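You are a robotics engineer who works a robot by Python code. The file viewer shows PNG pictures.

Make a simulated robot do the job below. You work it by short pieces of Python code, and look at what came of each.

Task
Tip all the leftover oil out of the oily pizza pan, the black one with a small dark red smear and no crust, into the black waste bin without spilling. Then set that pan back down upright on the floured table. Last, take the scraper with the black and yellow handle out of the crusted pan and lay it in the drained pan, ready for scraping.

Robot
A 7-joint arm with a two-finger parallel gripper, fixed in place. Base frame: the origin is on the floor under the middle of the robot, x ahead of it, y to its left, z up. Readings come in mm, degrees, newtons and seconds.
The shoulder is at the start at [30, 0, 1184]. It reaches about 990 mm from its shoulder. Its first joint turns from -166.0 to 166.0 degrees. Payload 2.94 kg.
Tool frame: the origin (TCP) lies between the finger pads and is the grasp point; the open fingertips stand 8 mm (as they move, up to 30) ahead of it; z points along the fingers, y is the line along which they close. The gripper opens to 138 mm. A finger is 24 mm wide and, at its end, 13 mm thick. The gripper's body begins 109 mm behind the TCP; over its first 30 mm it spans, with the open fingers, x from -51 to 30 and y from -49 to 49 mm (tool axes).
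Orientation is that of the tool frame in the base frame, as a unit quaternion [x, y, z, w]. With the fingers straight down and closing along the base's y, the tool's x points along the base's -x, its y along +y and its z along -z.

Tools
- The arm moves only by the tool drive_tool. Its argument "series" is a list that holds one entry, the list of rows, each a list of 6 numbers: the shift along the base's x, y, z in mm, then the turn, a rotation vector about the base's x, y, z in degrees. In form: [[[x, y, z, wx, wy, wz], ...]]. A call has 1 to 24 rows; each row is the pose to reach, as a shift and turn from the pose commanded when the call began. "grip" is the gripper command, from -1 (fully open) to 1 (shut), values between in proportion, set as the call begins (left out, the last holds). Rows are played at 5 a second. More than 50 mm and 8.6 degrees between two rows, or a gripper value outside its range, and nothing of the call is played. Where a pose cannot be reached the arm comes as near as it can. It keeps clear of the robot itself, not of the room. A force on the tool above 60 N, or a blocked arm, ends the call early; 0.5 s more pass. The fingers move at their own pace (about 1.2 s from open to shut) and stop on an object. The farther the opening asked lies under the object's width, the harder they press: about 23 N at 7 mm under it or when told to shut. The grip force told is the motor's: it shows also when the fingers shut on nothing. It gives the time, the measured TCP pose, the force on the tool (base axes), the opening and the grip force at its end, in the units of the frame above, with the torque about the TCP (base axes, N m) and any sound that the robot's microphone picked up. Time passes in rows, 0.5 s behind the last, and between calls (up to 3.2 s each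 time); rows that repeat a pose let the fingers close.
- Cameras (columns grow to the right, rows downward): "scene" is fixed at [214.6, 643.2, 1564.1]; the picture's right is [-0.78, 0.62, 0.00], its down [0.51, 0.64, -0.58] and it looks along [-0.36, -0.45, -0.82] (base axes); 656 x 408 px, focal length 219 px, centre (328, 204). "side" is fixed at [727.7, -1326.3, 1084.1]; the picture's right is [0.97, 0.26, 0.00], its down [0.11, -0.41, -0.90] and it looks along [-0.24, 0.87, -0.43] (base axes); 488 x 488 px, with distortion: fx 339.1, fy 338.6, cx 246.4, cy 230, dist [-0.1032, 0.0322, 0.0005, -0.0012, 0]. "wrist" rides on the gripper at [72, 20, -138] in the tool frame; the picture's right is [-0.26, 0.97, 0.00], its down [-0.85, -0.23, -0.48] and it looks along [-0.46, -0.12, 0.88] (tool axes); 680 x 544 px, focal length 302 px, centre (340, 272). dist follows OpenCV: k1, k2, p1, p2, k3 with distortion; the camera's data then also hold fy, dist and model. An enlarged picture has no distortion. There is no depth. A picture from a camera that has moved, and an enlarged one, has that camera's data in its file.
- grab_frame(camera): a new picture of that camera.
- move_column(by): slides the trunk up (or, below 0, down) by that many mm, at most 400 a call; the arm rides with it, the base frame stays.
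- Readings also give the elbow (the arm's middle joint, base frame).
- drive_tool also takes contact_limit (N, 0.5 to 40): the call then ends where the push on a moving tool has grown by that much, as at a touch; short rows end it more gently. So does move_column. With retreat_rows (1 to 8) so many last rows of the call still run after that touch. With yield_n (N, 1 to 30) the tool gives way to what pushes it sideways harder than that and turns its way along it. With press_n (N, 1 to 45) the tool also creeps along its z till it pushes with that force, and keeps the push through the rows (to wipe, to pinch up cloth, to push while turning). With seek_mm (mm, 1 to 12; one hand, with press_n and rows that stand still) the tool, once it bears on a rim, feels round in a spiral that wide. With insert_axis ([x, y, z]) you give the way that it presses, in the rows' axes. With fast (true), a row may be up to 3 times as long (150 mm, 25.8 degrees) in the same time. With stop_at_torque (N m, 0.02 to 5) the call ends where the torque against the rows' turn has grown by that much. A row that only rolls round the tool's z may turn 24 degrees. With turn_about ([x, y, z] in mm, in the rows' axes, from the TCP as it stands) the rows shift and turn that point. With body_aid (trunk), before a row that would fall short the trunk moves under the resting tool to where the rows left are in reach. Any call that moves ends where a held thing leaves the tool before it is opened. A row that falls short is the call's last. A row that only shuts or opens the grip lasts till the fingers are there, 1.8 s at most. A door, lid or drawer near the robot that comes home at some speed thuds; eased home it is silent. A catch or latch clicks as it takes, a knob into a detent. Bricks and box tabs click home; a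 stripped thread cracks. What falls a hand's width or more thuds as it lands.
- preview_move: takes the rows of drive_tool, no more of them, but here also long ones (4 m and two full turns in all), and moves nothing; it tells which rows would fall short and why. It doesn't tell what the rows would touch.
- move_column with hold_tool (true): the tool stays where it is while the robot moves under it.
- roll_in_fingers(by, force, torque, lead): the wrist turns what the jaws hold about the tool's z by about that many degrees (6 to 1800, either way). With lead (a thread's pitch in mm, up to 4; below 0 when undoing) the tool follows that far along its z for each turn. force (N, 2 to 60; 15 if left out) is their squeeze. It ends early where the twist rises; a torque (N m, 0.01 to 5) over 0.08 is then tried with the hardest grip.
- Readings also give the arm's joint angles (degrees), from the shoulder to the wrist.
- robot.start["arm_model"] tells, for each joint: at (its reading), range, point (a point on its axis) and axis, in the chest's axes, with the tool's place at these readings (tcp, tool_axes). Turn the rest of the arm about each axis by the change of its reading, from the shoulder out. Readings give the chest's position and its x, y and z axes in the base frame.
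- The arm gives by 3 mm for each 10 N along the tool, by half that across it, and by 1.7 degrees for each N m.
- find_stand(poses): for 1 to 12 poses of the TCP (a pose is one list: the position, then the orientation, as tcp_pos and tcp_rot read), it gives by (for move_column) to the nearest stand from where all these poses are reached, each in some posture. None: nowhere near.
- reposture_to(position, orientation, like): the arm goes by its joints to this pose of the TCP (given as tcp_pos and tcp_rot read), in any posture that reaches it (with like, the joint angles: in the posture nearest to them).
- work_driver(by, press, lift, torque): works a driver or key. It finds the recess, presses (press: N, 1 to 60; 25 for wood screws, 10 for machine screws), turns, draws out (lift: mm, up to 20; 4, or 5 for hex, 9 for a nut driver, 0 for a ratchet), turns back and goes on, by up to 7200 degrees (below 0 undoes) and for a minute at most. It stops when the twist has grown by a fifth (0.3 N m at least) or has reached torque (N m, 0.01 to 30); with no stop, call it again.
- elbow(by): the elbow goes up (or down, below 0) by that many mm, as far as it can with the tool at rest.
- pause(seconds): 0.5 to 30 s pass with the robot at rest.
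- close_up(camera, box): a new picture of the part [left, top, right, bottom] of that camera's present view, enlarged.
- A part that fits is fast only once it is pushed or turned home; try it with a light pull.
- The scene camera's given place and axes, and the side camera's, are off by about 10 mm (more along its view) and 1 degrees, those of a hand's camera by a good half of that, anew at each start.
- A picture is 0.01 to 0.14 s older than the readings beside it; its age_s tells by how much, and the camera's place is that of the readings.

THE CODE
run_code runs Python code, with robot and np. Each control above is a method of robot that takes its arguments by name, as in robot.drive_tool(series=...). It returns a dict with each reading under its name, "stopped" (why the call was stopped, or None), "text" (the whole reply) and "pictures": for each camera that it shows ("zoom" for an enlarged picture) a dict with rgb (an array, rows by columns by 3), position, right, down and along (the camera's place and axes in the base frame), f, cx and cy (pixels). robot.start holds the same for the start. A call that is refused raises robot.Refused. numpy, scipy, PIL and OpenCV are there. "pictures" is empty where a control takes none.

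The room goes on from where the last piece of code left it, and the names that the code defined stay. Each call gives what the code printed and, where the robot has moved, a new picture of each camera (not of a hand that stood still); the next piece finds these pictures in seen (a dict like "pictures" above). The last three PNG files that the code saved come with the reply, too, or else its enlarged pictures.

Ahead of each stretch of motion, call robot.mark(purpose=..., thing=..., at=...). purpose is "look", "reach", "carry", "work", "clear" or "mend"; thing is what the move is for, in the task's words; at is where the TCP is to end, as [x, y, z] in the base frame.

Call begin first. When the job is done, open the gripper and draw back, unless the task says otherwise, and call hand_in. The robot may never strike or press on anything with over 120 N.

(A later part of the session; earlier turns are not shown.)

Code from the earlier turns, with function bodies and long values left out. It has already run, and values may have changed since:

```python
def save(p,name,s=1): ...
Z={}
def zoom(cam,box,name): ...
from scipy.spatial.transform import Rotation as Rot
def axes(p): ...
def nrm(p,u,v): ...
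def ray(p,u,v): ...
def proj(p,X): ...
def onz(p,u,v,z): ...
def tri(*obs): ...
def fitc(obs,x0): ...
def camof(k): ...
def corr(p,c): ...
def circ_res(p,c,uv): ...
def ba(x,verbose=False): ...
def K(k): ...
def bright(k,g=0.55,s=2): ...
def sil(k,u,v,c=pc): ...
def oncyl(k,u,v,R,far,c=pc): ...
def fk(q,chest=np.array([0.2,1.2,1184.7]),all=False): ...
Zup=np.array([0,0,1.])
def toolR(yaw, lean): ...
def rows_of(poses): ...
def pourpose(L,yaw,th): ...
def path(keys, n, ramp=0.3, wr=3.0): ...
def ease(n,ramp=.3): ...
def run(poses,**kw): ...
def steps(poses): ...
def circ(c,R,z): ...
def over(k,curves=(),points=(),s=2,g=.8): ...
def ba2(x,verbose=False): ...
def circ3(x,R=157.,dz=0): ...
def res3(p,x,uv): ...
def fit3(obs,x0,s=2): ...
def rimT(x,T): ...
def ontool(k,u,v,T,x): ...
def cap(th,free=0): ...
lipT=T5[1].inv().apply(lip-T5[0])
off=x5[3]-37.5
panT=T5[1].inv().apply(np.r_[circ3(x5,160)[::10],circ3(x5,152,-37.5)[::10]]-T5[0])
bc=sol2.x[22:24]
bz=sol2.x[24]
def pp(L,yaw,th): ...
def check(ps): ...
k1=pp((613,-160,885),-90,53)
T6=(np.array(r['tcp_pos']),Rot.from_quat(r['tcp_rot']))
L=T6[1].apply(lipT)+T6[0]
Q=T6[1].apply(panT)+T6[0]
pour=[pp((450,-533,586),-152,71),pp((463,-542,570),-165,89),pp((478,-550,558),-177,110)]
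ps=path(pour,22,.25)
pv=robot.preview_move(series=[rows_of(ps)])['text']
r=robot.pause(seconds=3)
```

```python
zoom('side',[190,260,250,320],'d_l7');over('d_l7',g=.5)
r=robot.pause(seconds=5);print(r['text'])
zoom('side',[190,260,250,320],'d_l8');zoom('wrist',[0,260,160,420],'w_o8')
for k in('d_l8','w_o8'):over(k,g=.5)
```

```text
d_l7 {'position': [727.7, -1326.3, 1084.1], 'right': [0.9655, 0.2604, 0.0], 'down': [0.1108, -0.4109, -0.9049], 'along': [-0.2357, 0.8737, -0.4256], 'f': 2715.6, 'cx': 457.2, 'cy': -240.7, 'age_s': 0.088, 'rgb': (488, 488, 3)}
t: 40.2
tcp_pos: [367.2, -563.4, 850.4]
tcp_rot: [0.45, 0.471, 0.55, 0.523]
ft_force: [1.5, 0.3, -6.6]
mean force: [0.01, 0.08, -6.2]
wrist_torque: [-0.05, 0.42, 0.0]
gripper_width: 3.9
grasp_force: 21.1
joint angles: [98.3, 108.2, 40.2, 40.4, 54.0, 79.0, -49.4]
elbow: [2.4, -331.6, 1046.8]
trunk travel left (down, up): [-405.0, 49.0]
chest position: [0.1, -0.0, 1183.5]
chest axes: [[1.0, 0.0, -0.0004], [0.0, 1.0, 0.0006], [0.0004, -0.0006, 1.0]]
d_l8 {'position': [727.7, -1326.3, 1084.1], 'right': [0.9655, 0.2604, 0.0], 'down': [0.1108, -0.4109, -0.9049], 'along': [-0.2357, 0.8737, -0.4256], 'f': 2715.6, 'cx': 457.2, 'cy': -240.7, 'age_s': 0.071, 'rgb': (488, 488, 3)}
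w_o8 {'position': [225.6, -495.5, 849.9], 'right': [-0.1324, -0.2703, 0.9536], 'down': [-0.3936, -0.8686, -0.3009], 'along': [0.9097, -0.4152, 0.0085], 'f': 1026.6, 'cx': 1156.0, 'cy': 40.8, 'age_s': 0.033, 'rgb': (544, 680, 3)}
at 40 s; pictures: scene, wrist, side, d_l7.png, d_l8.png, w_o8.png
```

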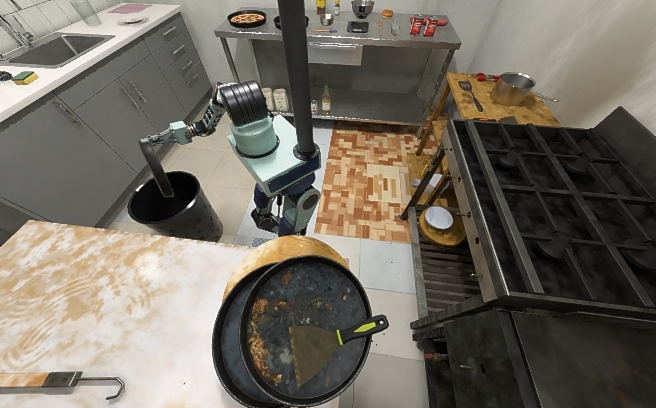

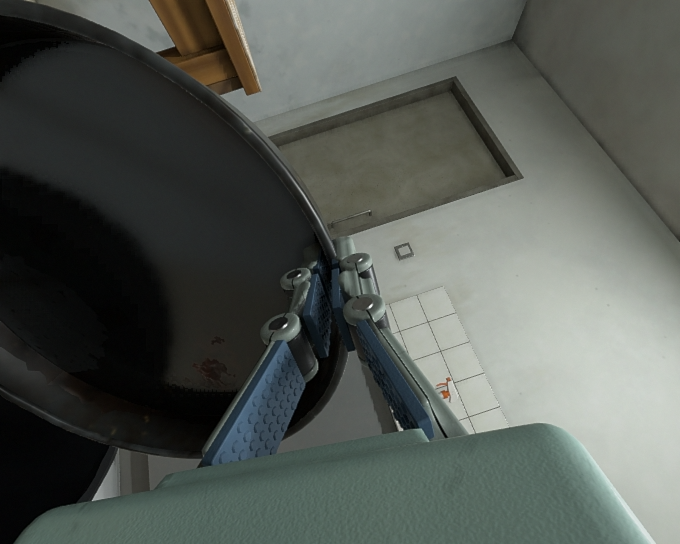

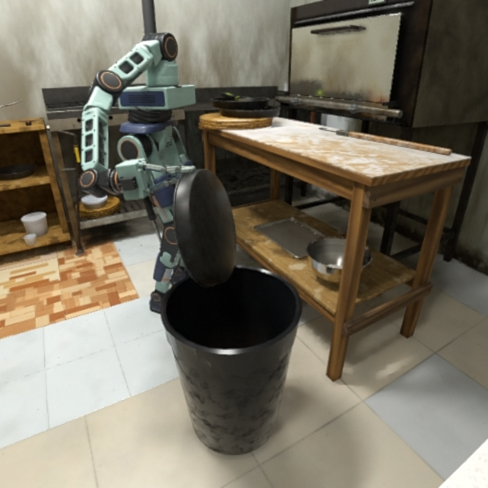

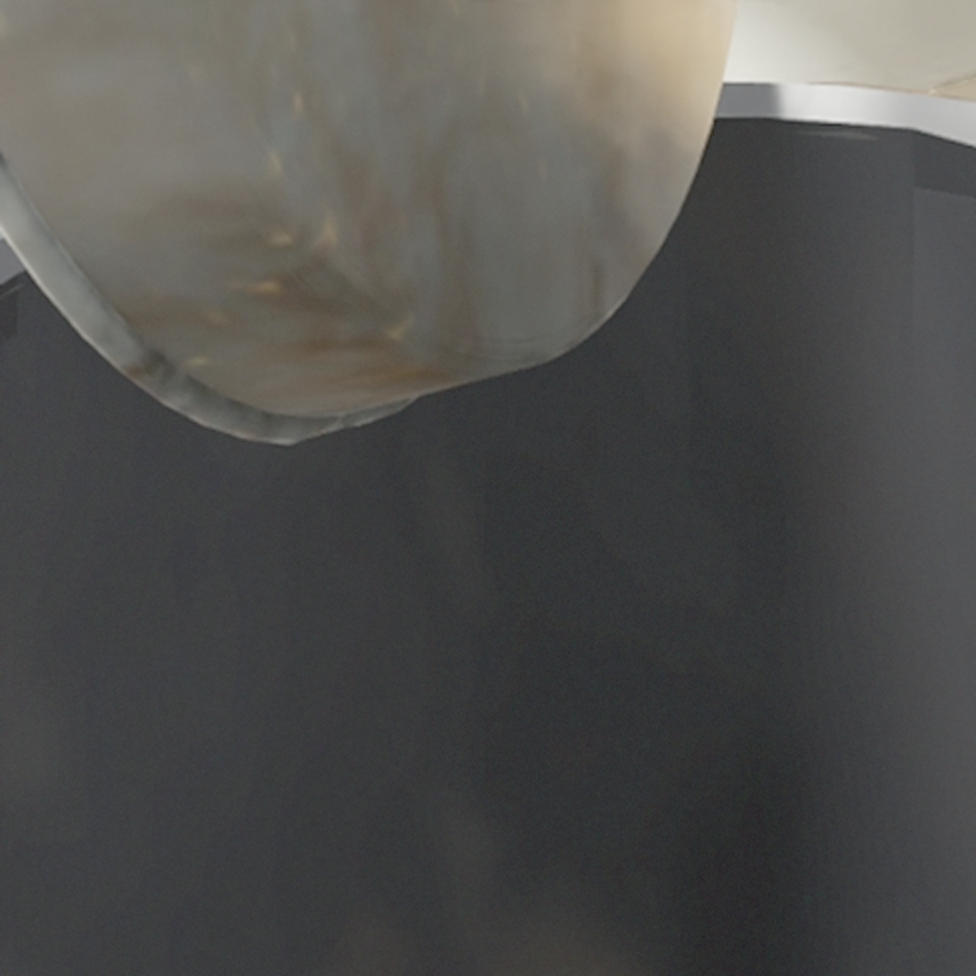

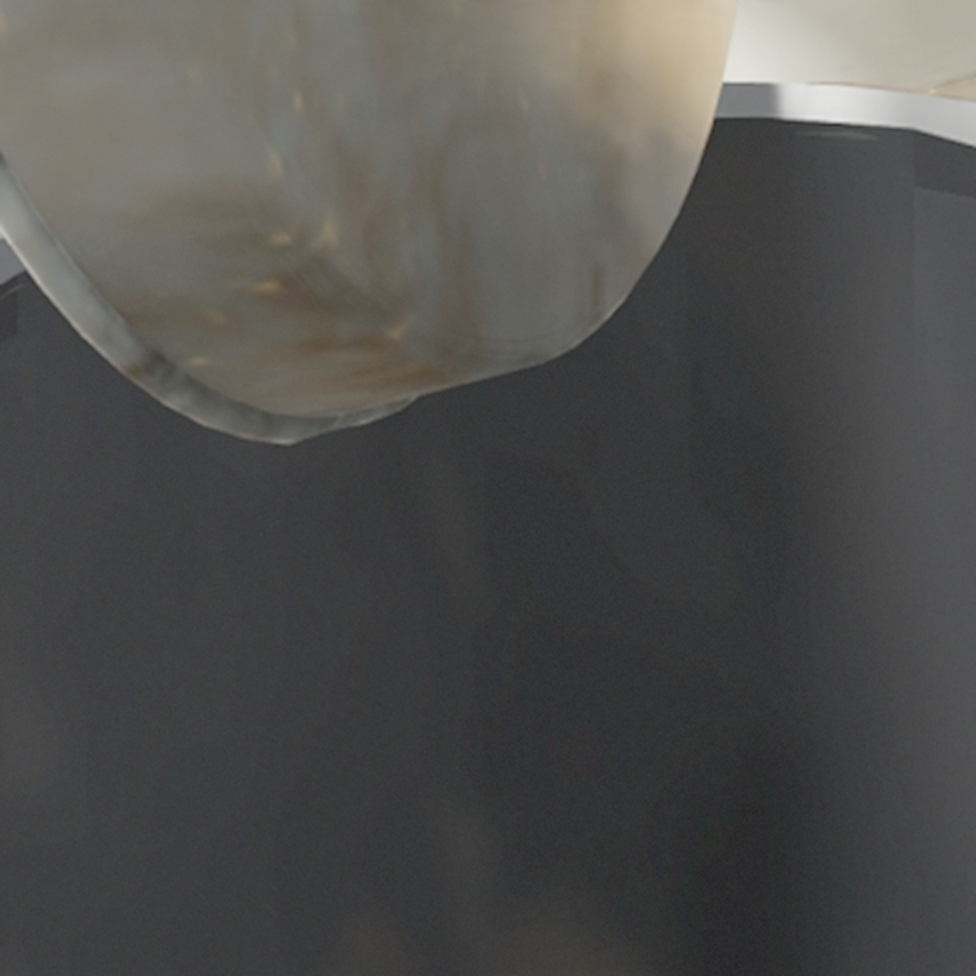

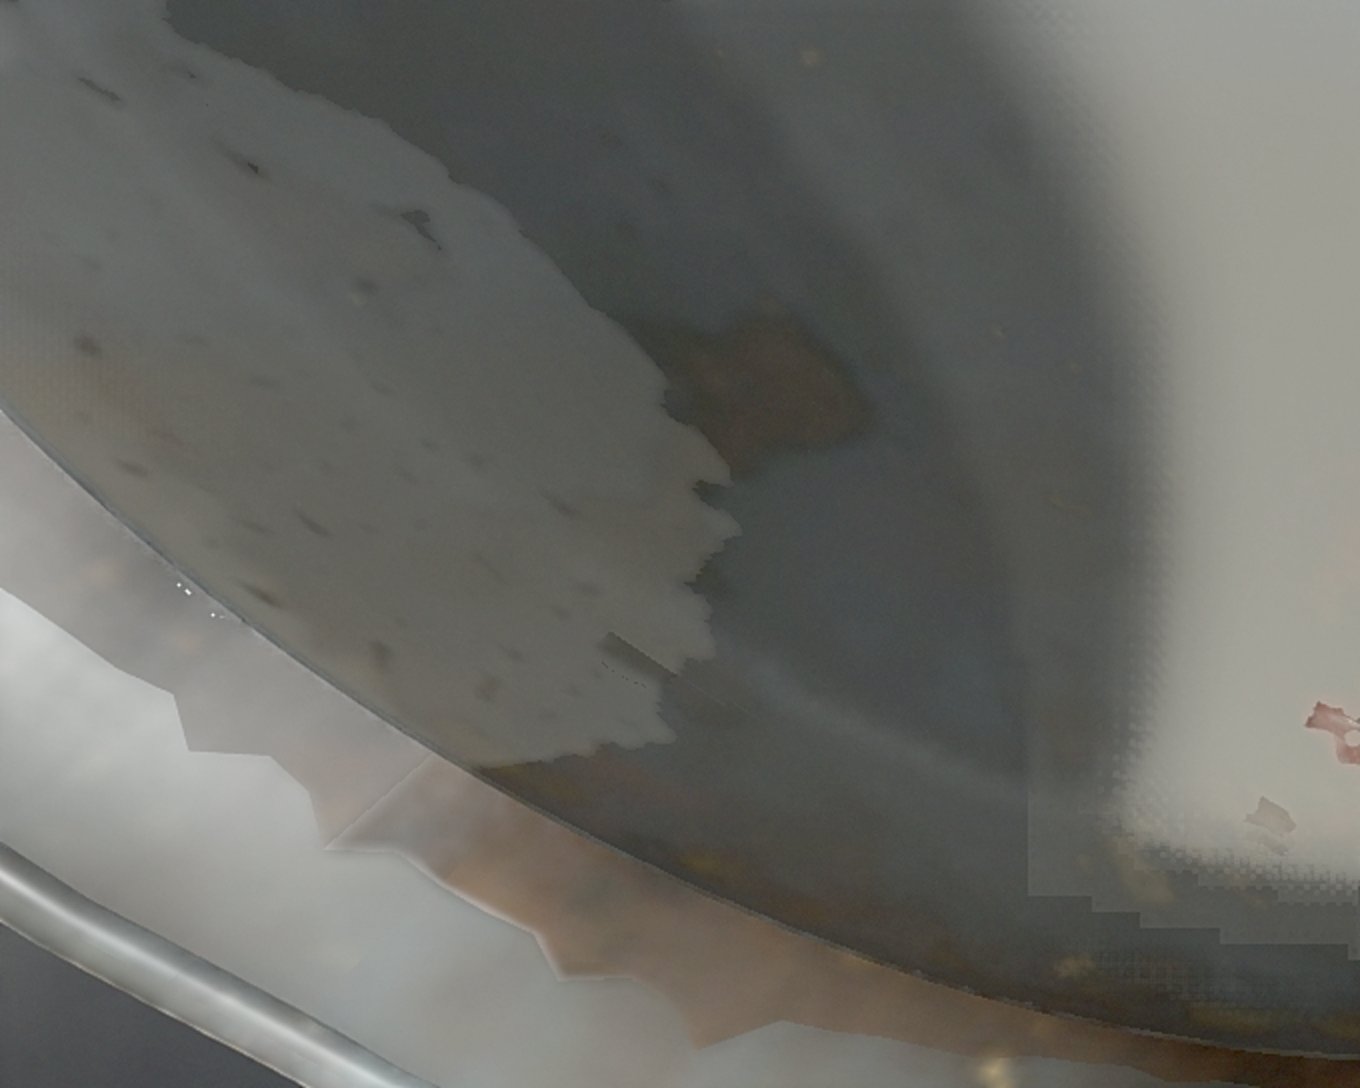

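```python
r=robot.pause(seconds=6)
zoom('wrist',[0,260,160,420],'w_o9');over('w_o9',g=.5)
back=[pp((463,-542,574),-165,89),pp((450,-533,595),-152,71),pp((450,-531,620),-142,58)]
ps=path(back,14,.3);pv=robot.preview_move(series=[rows_of(ps)])['text'];print(pv,steps(ps));assert 'every row' in pv
robot.mark(purpose='work',thing='oily pizza pan',at=ps[-1][0].round(0).tolist())
r=run(ps)
zoom('wrist',[0,220,200,420],'w_o10');over('w_o10',g=.5)
zoom('side',[195,135,325,275],'d_p10');over('d_p10',g=.55)
```

```text
w_o9 {'position': [225.6, -495.5, 849.9], 'right': [-0.1324, -0.2704, 0.9536], 'down': [-0.3936, -0.8686, -0.3009], 'along': [0.9097, -0.4152, 0.0085], 'f': 1026.6, 'cx': 1156.0, 'cy': 40.8, 'age_s': 0.046, 'rgb': (544, 680, 3)}
every row is in reach [(5.1, 1.1), (14.4, 3.0), (21.1, 4.5), (24.2, 5.4), (23.6, 5.6), (22.2, 5.6), (23.2, 5.8), (25.1, 5.9), (25.5, 5.9), (24.1, 5.7), (23.4, 5.5), (20.0, 4.6), (13.4, 3.0), (4.7, 1.1)]
t: 49.6
tcp_pos: [581.8, -437.0, 888.1]
tcp_rot: [0.403, 0.824, 0.358, 0.175]
ft_force: [-0.2, -0.7, -6.8]
wrist_torque: [0.18, -0.31, -0.01]
gripper_width: 4.3
grasp_force: 21.8
joint angles: [60.9, 81.1, 19.2, 38.6, 30.1, 68.5, -18.2]
elbow: [216.2, -309.0, 1206.0]
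joints allow a turn about the tool's z of: [190.0, -160.0]
trunk travel left (down, up): [-405.0, 49.0]
chest position: [0.1, -0.0, 1183.5]
chest axes: [[1.0, 0.0, -0.0004], [0.0, 1.0, 0.0005], [0.0004, -0.0005, 1.0]]
err [1.2 0.1 0.6] [-0.06  0.1  -0.12]
w_o10 {'position': [469.9, -431.8, 997.0], 'right': [0.6791, 0.1967, 0.7072], 'down': [0.1221, -0.9803, 0.1554], 'along': [0.7238, -0.0192, -0.6897], 'f': 821.2, 'cx': 924.8, 'cy': 141.4, 'age_s': 0.047, 'rgb': (544, 680, 3)}
d_p10 {'position': [727.7, -1326.3, 1084.1], 'right': [0.9655, 0.2604, 0.0], 'down': [0.1108, -0.4109, -0.9049], 'along': [-0.2357, 0.8737, -0.4256], 'f': 1165.1, 'cx': 196.0, 'cy': 331.8, 'age_s': 0.107, 'rgb': (488, 488, 3)}
at 52 s; pictures: scene, wrist, side, w_o9.png, w_o10.png, d_p10.png
```

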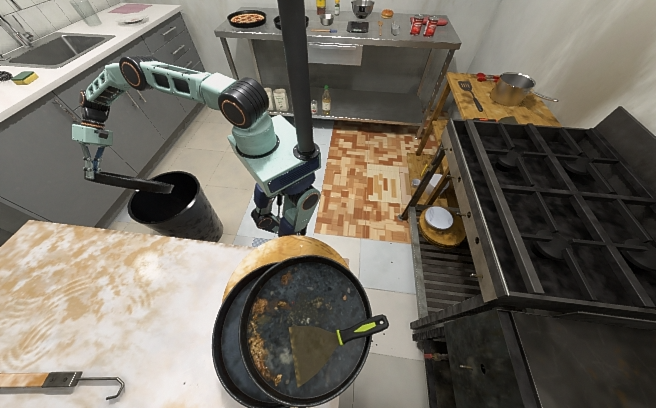

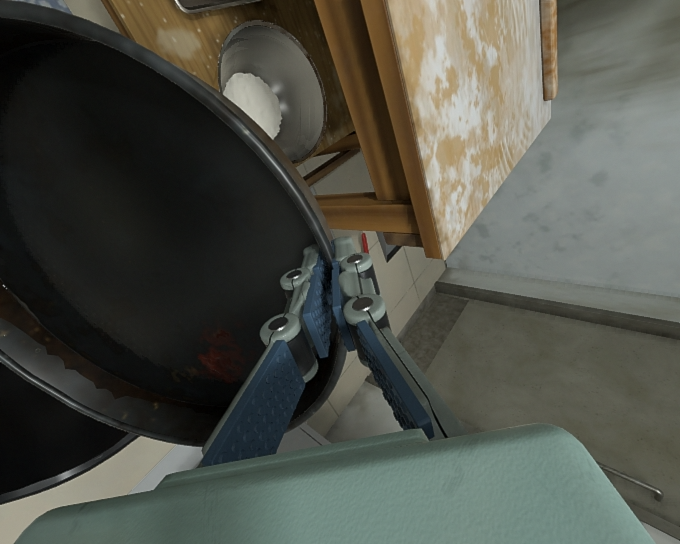

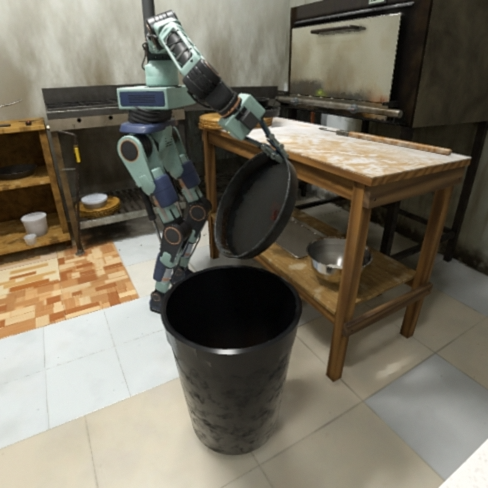

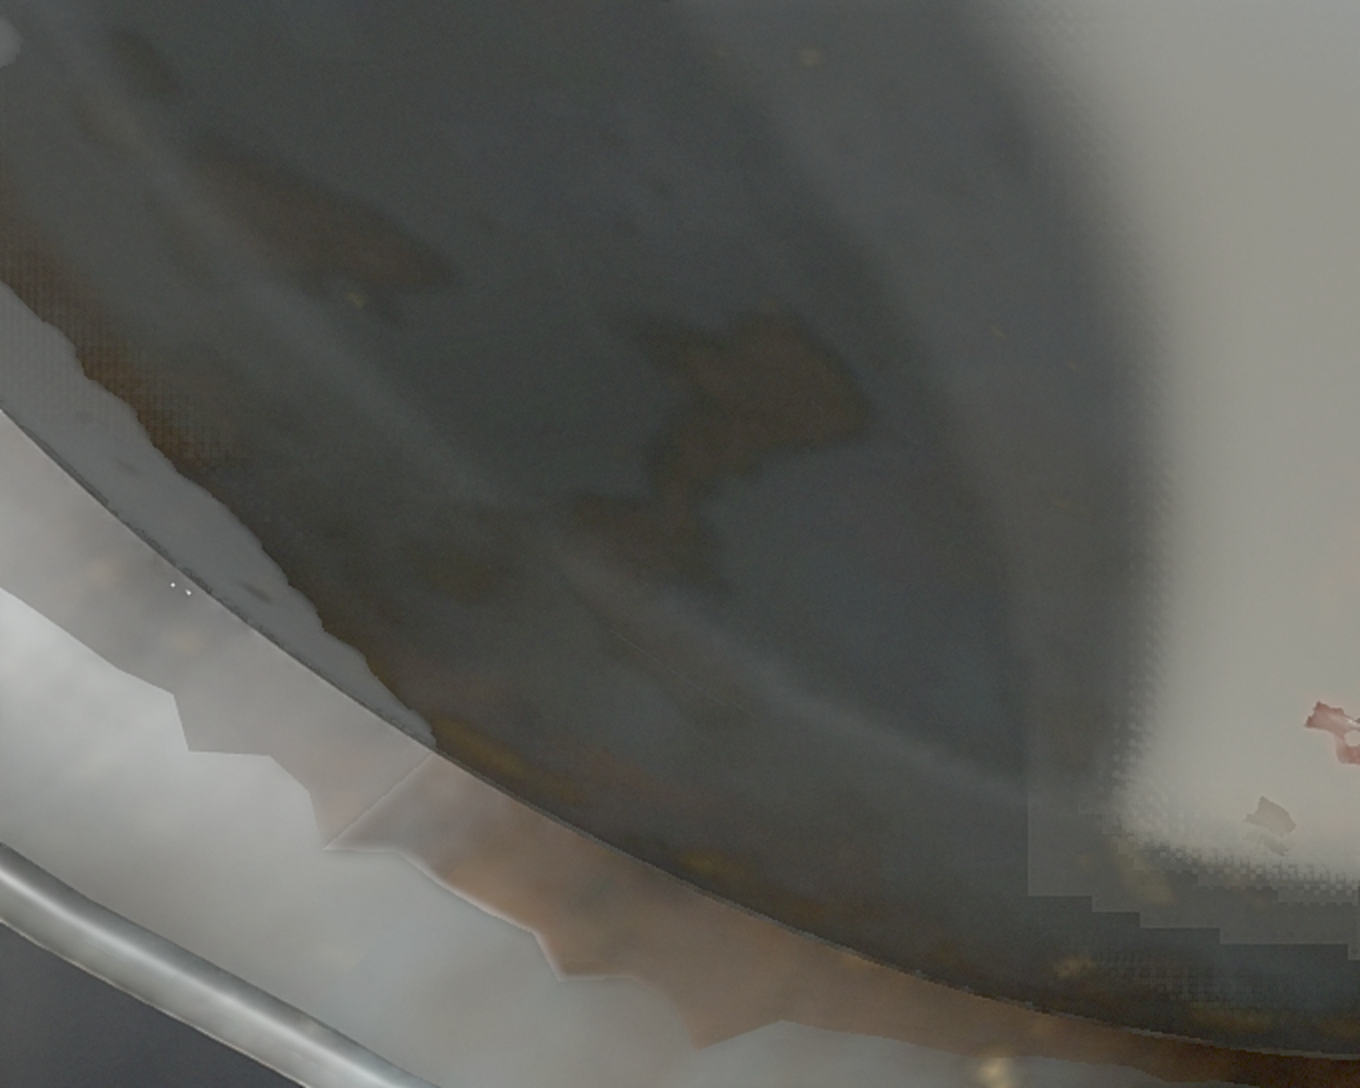

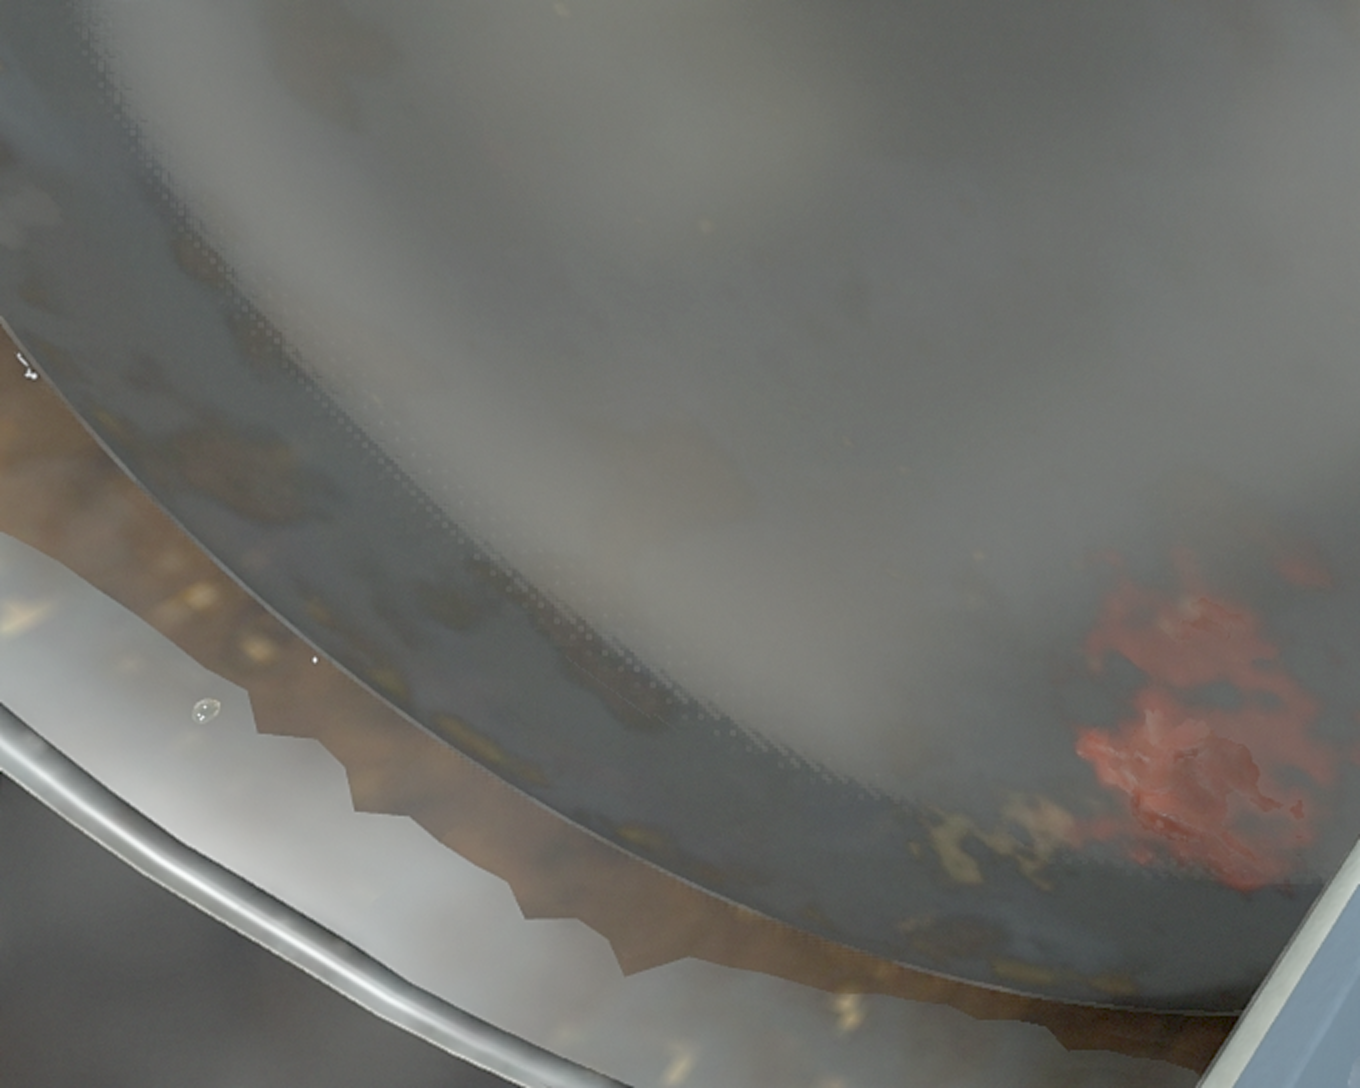

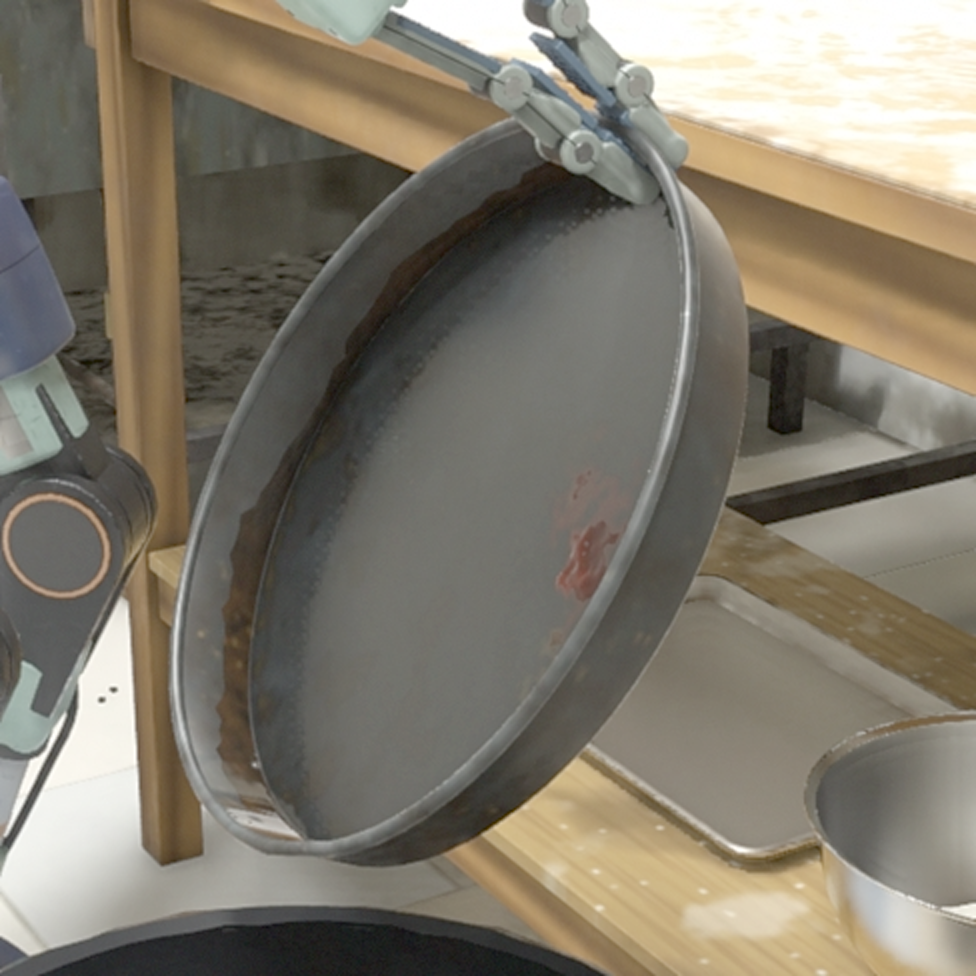

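```python
T10=(np.array(r['tcp_pos']),Rot.from_quat(r['tcp_rot']));Z['w10']=seen['wrist']
x10=fit3({'d_p10':[(168,690),(185,555),(245,410),(330,268),(420,172),(500,122),(698,290),(665,480),(590,640),(500,760),(400,835),(300,855),(205,805)],'w_o10':[(0,765),(190,912),(400,1043)],'w10':[(0,3),(100,23),(200,80),(290,168),(180,446),(100,426)]},[515,-482,755,35,-43])
print(rimT(x10,T10))
zoom('side',[208,225,258,265],'d_c10');over('d_c10',g=.55);over('w10',[circ3(x10)],g=.6)
```

```text
pan [ 509.8 -484.6  755.7   35.8  -45.9] rms 20.08 lowest 608.5
[ 0.1 -1.6 -3.1]
d_c10 {'position': [727.7, -1326.3, 1084.1], 'right': [0.9655, 0.2604, 0.0], 'down': [0.1108, -0.4109, -0.9049], 'along': [-0.2357, 0.8737, -0.4256], 'f': 3302.3, 'cx': 374.3, 'cy': 97.6, 'age_s': 0.073, 'rgb': (488, 488, 3)}
at 52 s; pictures: d_c10.png, w10.png
```

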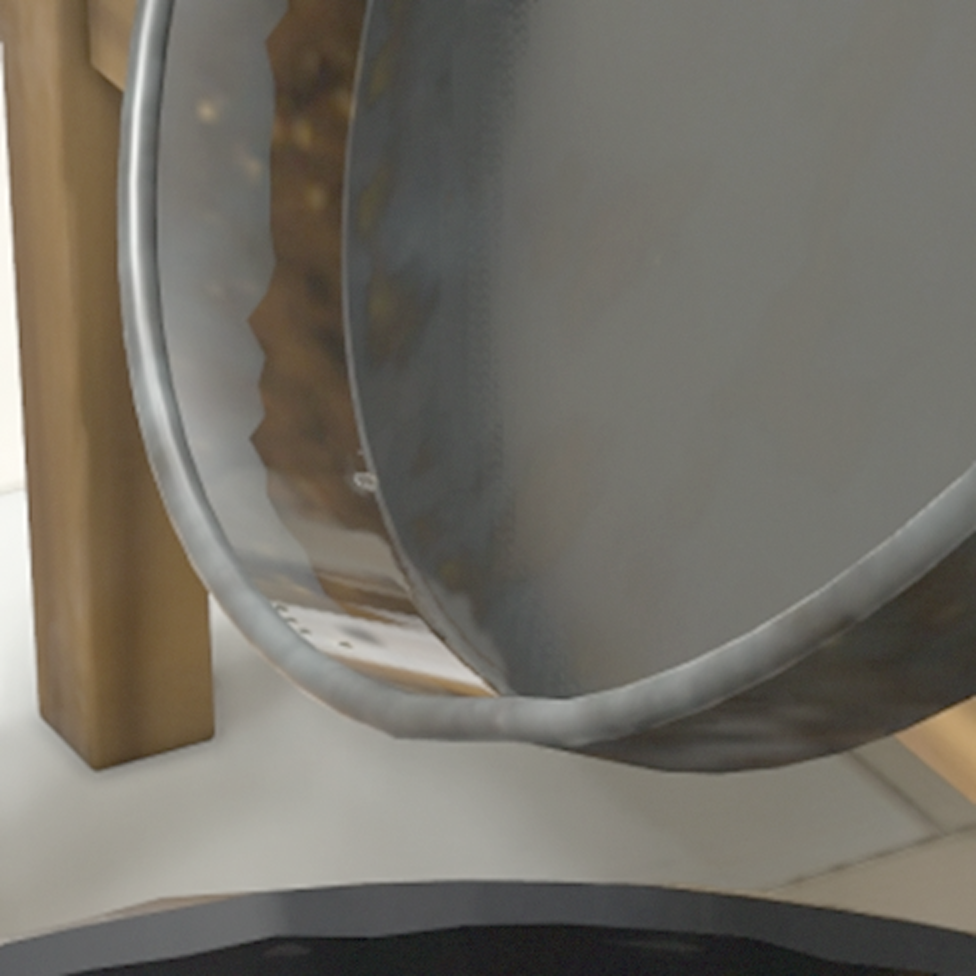

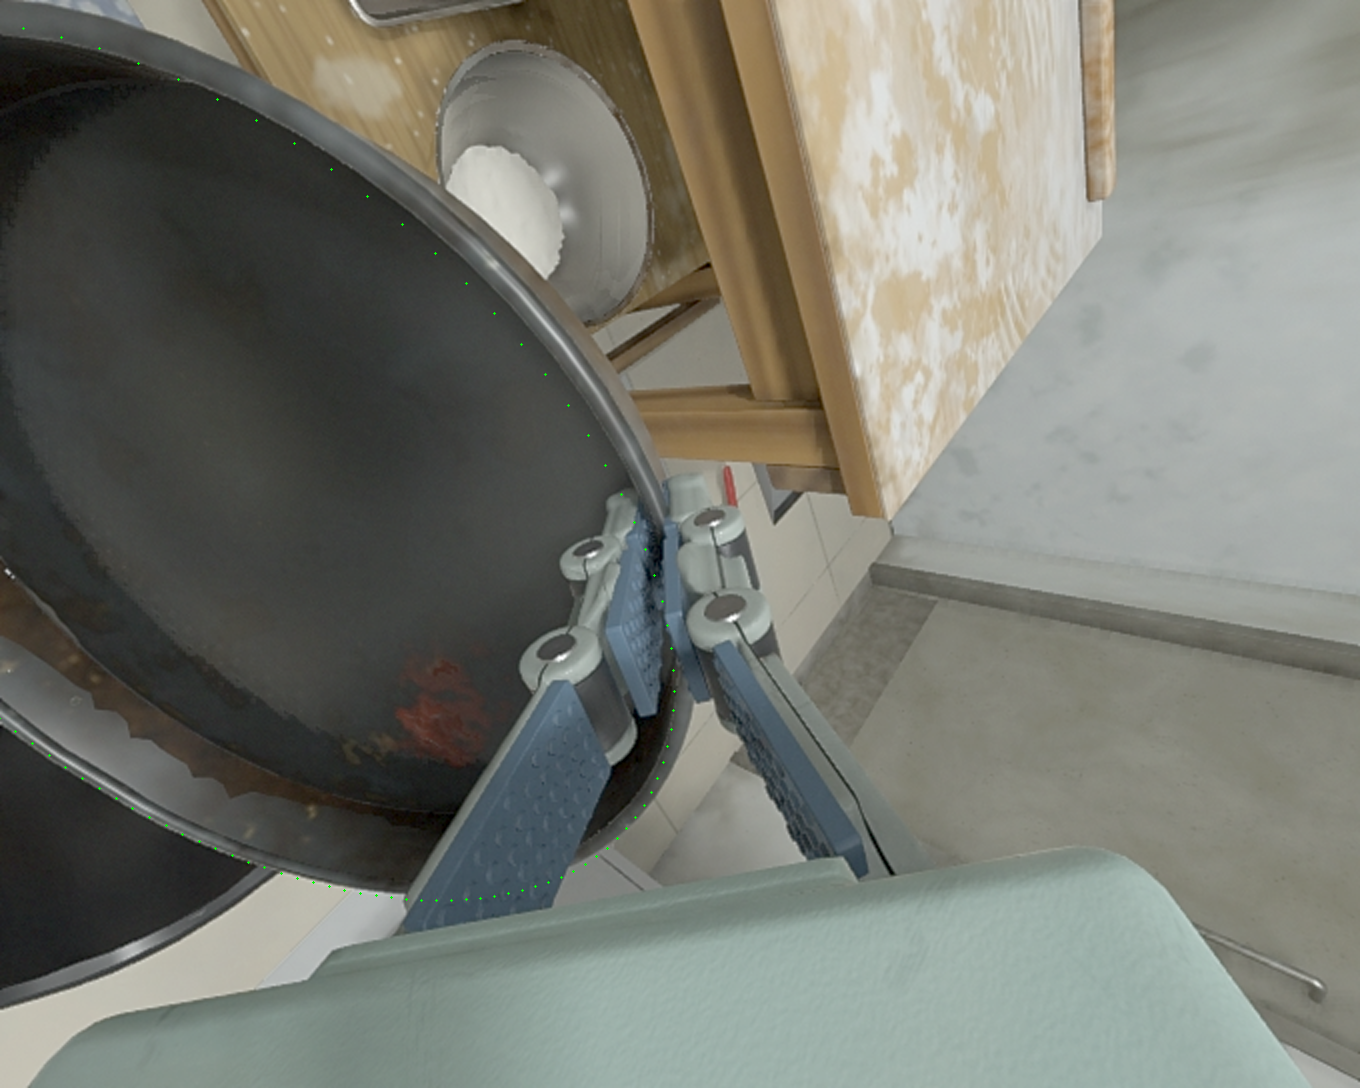

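```python
x10=fit3({'d_p10':[(168,690),(185,555),(245,410),(330,268),(420,172),(500,122),(698,290),(665,480),(590,640),(500,760),(400,835),(300,855),(205,805)],'w_o10':[(0,765),(190,912),(400,1043)],'w10':[(50,4),(150,28),(260,77),(440,183),(560,295),(380,892),(270,869)]},[515,-482,755,35,-43])
print(rimT(x10,T10))
Rp=Rot.from_rotvec(np.radians([x10[3],x10[4],0]));th10=np.degrees(Rp.magnitude());print('tilt',th10,'lean',58-off)
cT=T10[1].inv().apply(x10[:3]-T10[0]);nT=T10[1].inv().apply(Rp.apply(Zup));print(cT,nT)
botT=T10[1].inv().apply(circ3(x10,150.5,-37.5)-T10[0]);pivT=botT[circ3(x10,150.5,-37.5)[:,2].argmin()];print(pivT)
Rd=toolR(-90,45.)
target=np.array([632,33.]);pivW=np.array([target[0],target[1]-150.5,828.8])
Bw=Rd.apply(botT);pivT=botT[Bw[:,2].argmin()];pd=pivW-Rd.apply(pivT);print(pd)
ret=[pp((455,-525,720),-137,57),pp((485,-478,840),-127,57),pp((565,-310,905),-105,56),(pd+[0,-8,32],Rd),(pd+[0,0,8],Rd)]
ps=path(ret,24,.25);check(ps);print(robot.preview_move(series=[rows_of(ps)])['text'])
```

```text
pan [ 509.8 -479.1  755.9   34.9  -44.8] rms 1.8 lowest 609.8
[0.2 1.2 2.9]
tilt 56.84647261359027 lean 47.077267631585684
[  10.91116632 -153.07563241   29.82877033] [-6.18319673e-04 -1.71653760e-01 -9.85157147e-01]
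[  10.65544702 -294.90451118   92.60618469]
[ 642.65544702   25.54651848 1102.81144083]
(4.5, 0.2) tcp [ 581. -437.  892.] lip [ 450. -531.  625.] tilt 58.0 table 176 binrim 131 off 71 reach 693
(13.2, 0.6) tcp [ 580. -435.  905.] lip [ 450. -531.  638.] tilt 57.8 table 178 binrim 143 off 71 reach 692
(20.7, 1.0) tcp [ 580. -432.  926.] lip [ 451. -531.  659.] tilt 57.6 table 183 binrim 163 off 71 reach 690
(26.7, 1.4) tcp [ 580. -426.  952.] lip [ 453. -529.  686.] tilt 57.3 table 191 binrim 188 off 72 reach 687
(30.3, 1.7) tcp [ 580. -418.  981.] lip [ 455. -525.  716.] tilt 57.0 table 203 binrim 216 off 73 reach 685
(33.7, 2.0) tcp [ 581. -407. 1013.] lip [ 459. -520.  749.] tilt 56.8 table 216 binrim 245 off 77 reach 683
(36.4, 2.3) tcp [ 583. -393. 1046.] lip [ 465. -510.  782.] tilt 56.9 table 220 binrim 276 off 84 reach 683
(35.1, 2.5) tcp [ 586. -375. 1076.] lip [ 473. -497.  812.] tilt 57.0 table 218 binrim 303 off 94 reach 682
(30.5, 2.6) tcp [ 589. -356. 1100.] lip [ 482. -483.  835.] tilt 57.0 table 211 binrim 324 off 108 reach 681
(26.9, 2.8) tcp [ 592. -334. 1115.] lip [ 492. -466.  850.] tilt 56.9 table 199 binrim 337 off 124 reach 679
(30.4, 3.2) tcp [ 595. -307. 1129.] lip [ 502. -445.  865.] tilt 56.8 table 183 binrim 350 off 146 reach 675
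(33.2, 3.4) tcp [ 599. -277. 1141.] lip [ 514. -421.  878.] tilt 56.6 table 165 binrim 363 off 171 reach 670
(34.8, 3.6) tcp [ 603. -244. 1152.] lip [ 526. -394.  889.] tilt 56.4 table 145 binrim 376 off 200 reach 665
(35.2, 3.6) tcp [ 607. -210. 1160.] lip [ 540. -365.  898.] tilt 56.2 table 126 binrim 389 off 231 reach 661
(34.4, 3.4) tcp [ 611. -176. 1165.] lip [ 553. -336.  903.] tilt 56.1 table 108 binrim 402 off 263 reach 657
(32.5, 3.2) tcp [ 616. -144. 1167.] lip [ 567. -307.  905.] tilt 56.0 table 90 binrim 413 off 294 reach 654
(35.2, 3.5) tcp [ 622. -109. 1165.] lip [ 582. -275.  904.] tilt 56.0 table 73 binrim 425 off 329 reach 653
(38.2, 3.8) tcp [ 628.  -72. 1162.] lip [ 600. -240.  900.] tilt 55.9 table 57 binrim 435 off 368 reach 654
(36.8, 3.5) tcp [ 635.  -36. 1155.] lip [ 617. -206.  894.] tilt 55.9 table 48 binrim 446 off 406 reach 656
(30.1, 2.5) tcp [ 640.   -7. 1148.] lip [ 630. -177.  886.] tilt 55.9 table 41 binrim 454 off 436 reach 657
(20.6, 1.2) tcp [ 642.   11. 1139.] lip [ 636. -159.  878.] tilt 55.9 table 32 binrim 457 off 455 reach 655
(13.4, 0.1) tcp [ 643.   21. 1130.] lip [ 636. -150.  868.] tilt 55.9 table 23 binrim 454 off 464 reach 651
(14.5, 0.0) tcp [ 643.   24. 1116.] lip [ 636. -146.  854.] tilt 55.9 table 9 binrim 445 off 468 reach 647
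(5.0, 0.0) tcp [ 643.   26. 1111.] lip [ 636. -145.  849.] tilt 55.9 table 4 binrim 442 off 469 reach 646
every row is in reach
at 52 s; pictures: scene, wrist, side
```

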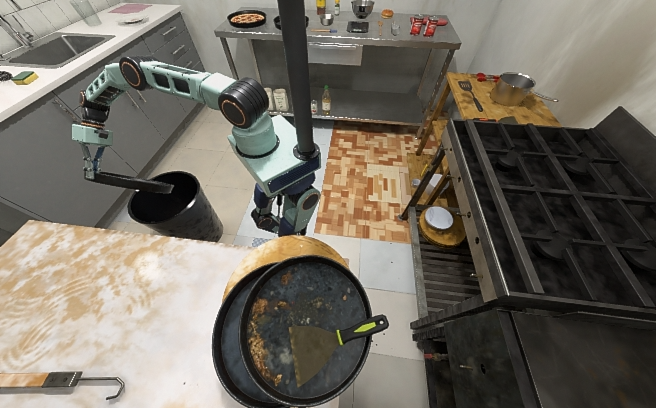

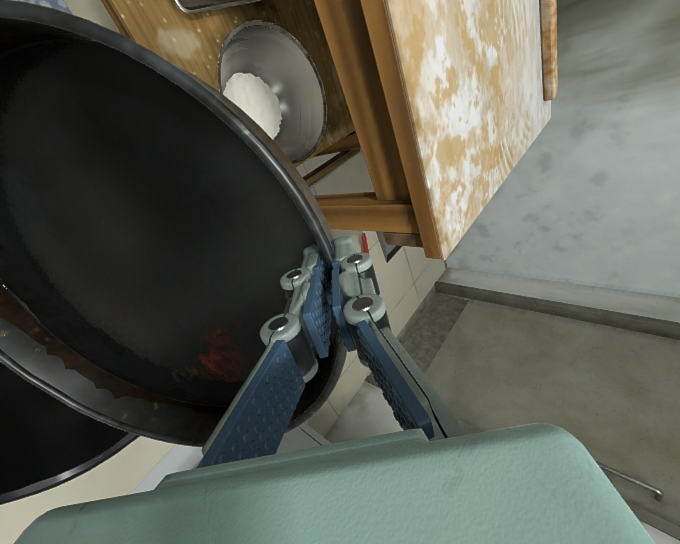

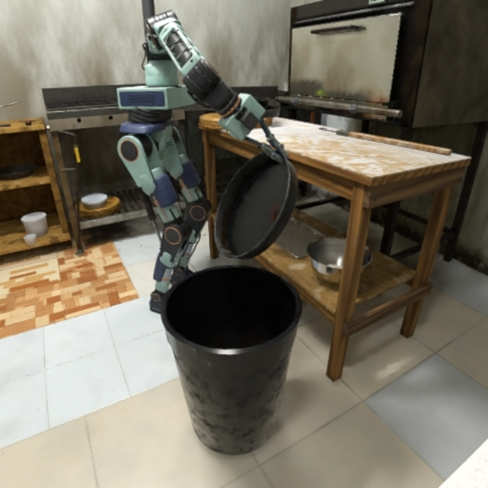

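```python
Rf=toolR(-90,-9.8);pf=pivW-Rf.apply(pivT);print(pf)
robot.mark(purpose='carry',thing='drained pizza pan',at=pf.round(0).tolist())
r=run(ps)
assert not r['stopped'] and 3<r['gripper_width']<6.5 and r['ft_force'][2]<-2
ps=[]
for u in ease(18,.35):
    R=toolR(-90,45+(-9.8-45)*u);ps.append((pivW-R.apply(pivT)+[0,0,8*max(0,1-u/.13)],R))
print(steps(ps))
r=run(ps)
```

```text
[642.65544702 188.86368693 869.85931669]
t: 57.1
tcp_pos: [645.0, 25.2, 1112.4]
tcp_rot: [0.002, 0.924, 0.382, 0.0]
ft_force: [0.6, -0.3, -5.7]
wrist_torque: [0.39, -0.05, -0.05]
gripper_width: 4.3
grasp_force: 21.2
joint angles: [29.0, 52.2, 28.3, 60.2, 22.7, 80.1, -14.6]
elbow: [301.8, -135.2, 1379.9]
joints allow a turn about the tool's z of: [200.0, -190.0]
trunk travel left (down, up): [-405.0, 49.0]
chest position: [0.3, 0.5, 1183.5]
chest axes: [[1.0, 0.0, -0.0007], [0.0, 1.0, 0.0], [0.0007, 0.0, 1.0]]
err [ 2.3 -0.3  1.6] [-0.08  0.09 -0.21]
[(3.0, 0.5), (9.0, 1.5), (14.4, 2.4), (18.7, 3.1), (19.8, 3.7), (21.6, 4.0), (22.0, 4.1), (22.0, 4.1), (22.0, 4.1), (22.0, 4.1), (22.0, 4.1), (22.0, 4.1), (21.6, 4.0), (19.8, 3.7), (16.8, 3.1), (12.8, 2.4), (8.0, 1.5), (2.7, 0.5)]
t: 61.3
tcp_pos: [643.6, 188.1, 870.5]
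tcp_rot: [-0.001, 0.996, -0.084, 0.0]
ft_force: [-0.2, -0.3, -5.2]
wrist_torque: [0.55, -0.01, 0.03]
gripper_width: 4.3
grasp_force: 21.2
joint angles: [-20.5, 66.0, 0.7, 56.5, -11.0, 61.2, 26.4]
elbow: [353.7, 118.0, 1298.7]
joints allow a turn about the tool's z of: [170.0, -220.0]
trunk travel left (down, up): [-405.0, 49.0]
chest position: [0.1, 0.5, 1183.5]
chest axes: [[1.0, 0.0, -0.0004], [0.0, 1.0, 0.0], [0.0004, 0.0, 1.0]]
err [ 0.9 -0.8  0.6] [0.16 0.01 0.11]
at 62 s; pictures: scene, wrist, side
```

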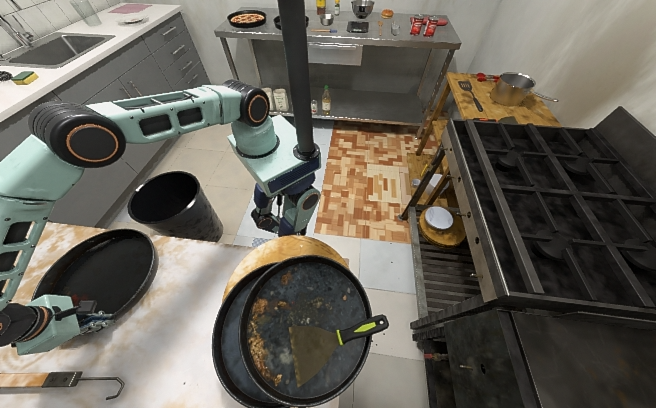

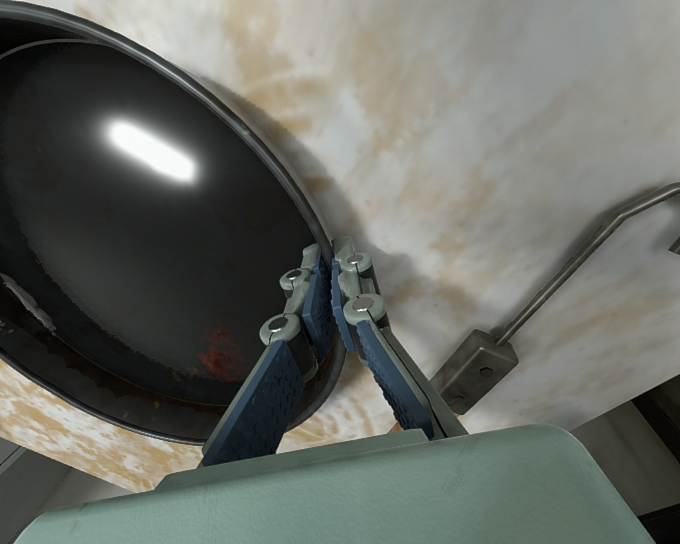

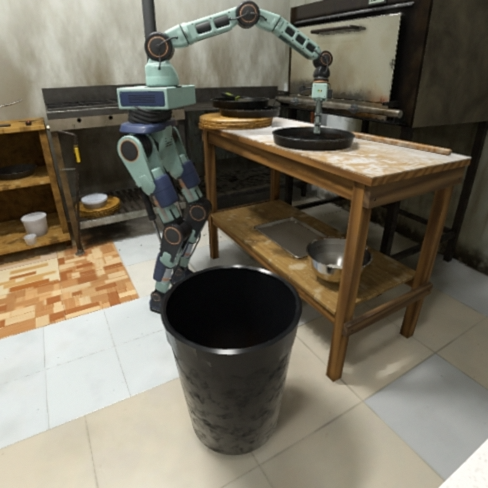

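```python
T11=(np.array(r['tcp_pos']),Rot.from_quat(r['tcp_rot']));Z['w11']=seen['wrist']
zoom('wrist',[0,255,110,355],'w_o11');zoom('scene',[20,210,170,345],'s_p11');zoom('side',[258,105,368,175],'d_p11')
for k in('w_o11','s_p11','d_p11'):over(k,g=.55)
```

```text
w_o11 {'position': [571.4, 231.0, 1003.9], 'right': [0.2625, 0.9517, -0.1596], 'down': [0.848, -0.1487, 0.5087], 'along': [0.4605, -0.2689, -0.846], 'f': 1642.5, 'cx': 1849.6, 'cy': 92.5, 'age_s': 0.044, 'rgb': (544, 680, 3)}
s_p11 {'position': [214.6, 643.2, 1564.1], 'right': [-0.7825, 0.6227, 0.0], 'down': [0.5089, 0.6395, -0.5763], 'along': [-0.3589, -0.4509, -0.8172], 'f': 661.2, 'cx': 991.3, 'cy': -18.1, 'age_s': 0.099, 'rgb': (408, 656, 3)}
d_p11 {'position': [727.7, -1326.3, 1084.1], 'right': [0.9655, 0.2604, 0.0], 'down': [0.1108, -0.4109, -0.9049], 'along': [-0.2357, 0.8737, -0.4256], 'f': 1458.3, 'cx': -50.3, 'cy': 639.6, 'age_s': 0.115, 'rgb': (488, 488, 3)}
at 62 s; pictures: w_o11.png, s_p11.png, d_p11.png
```

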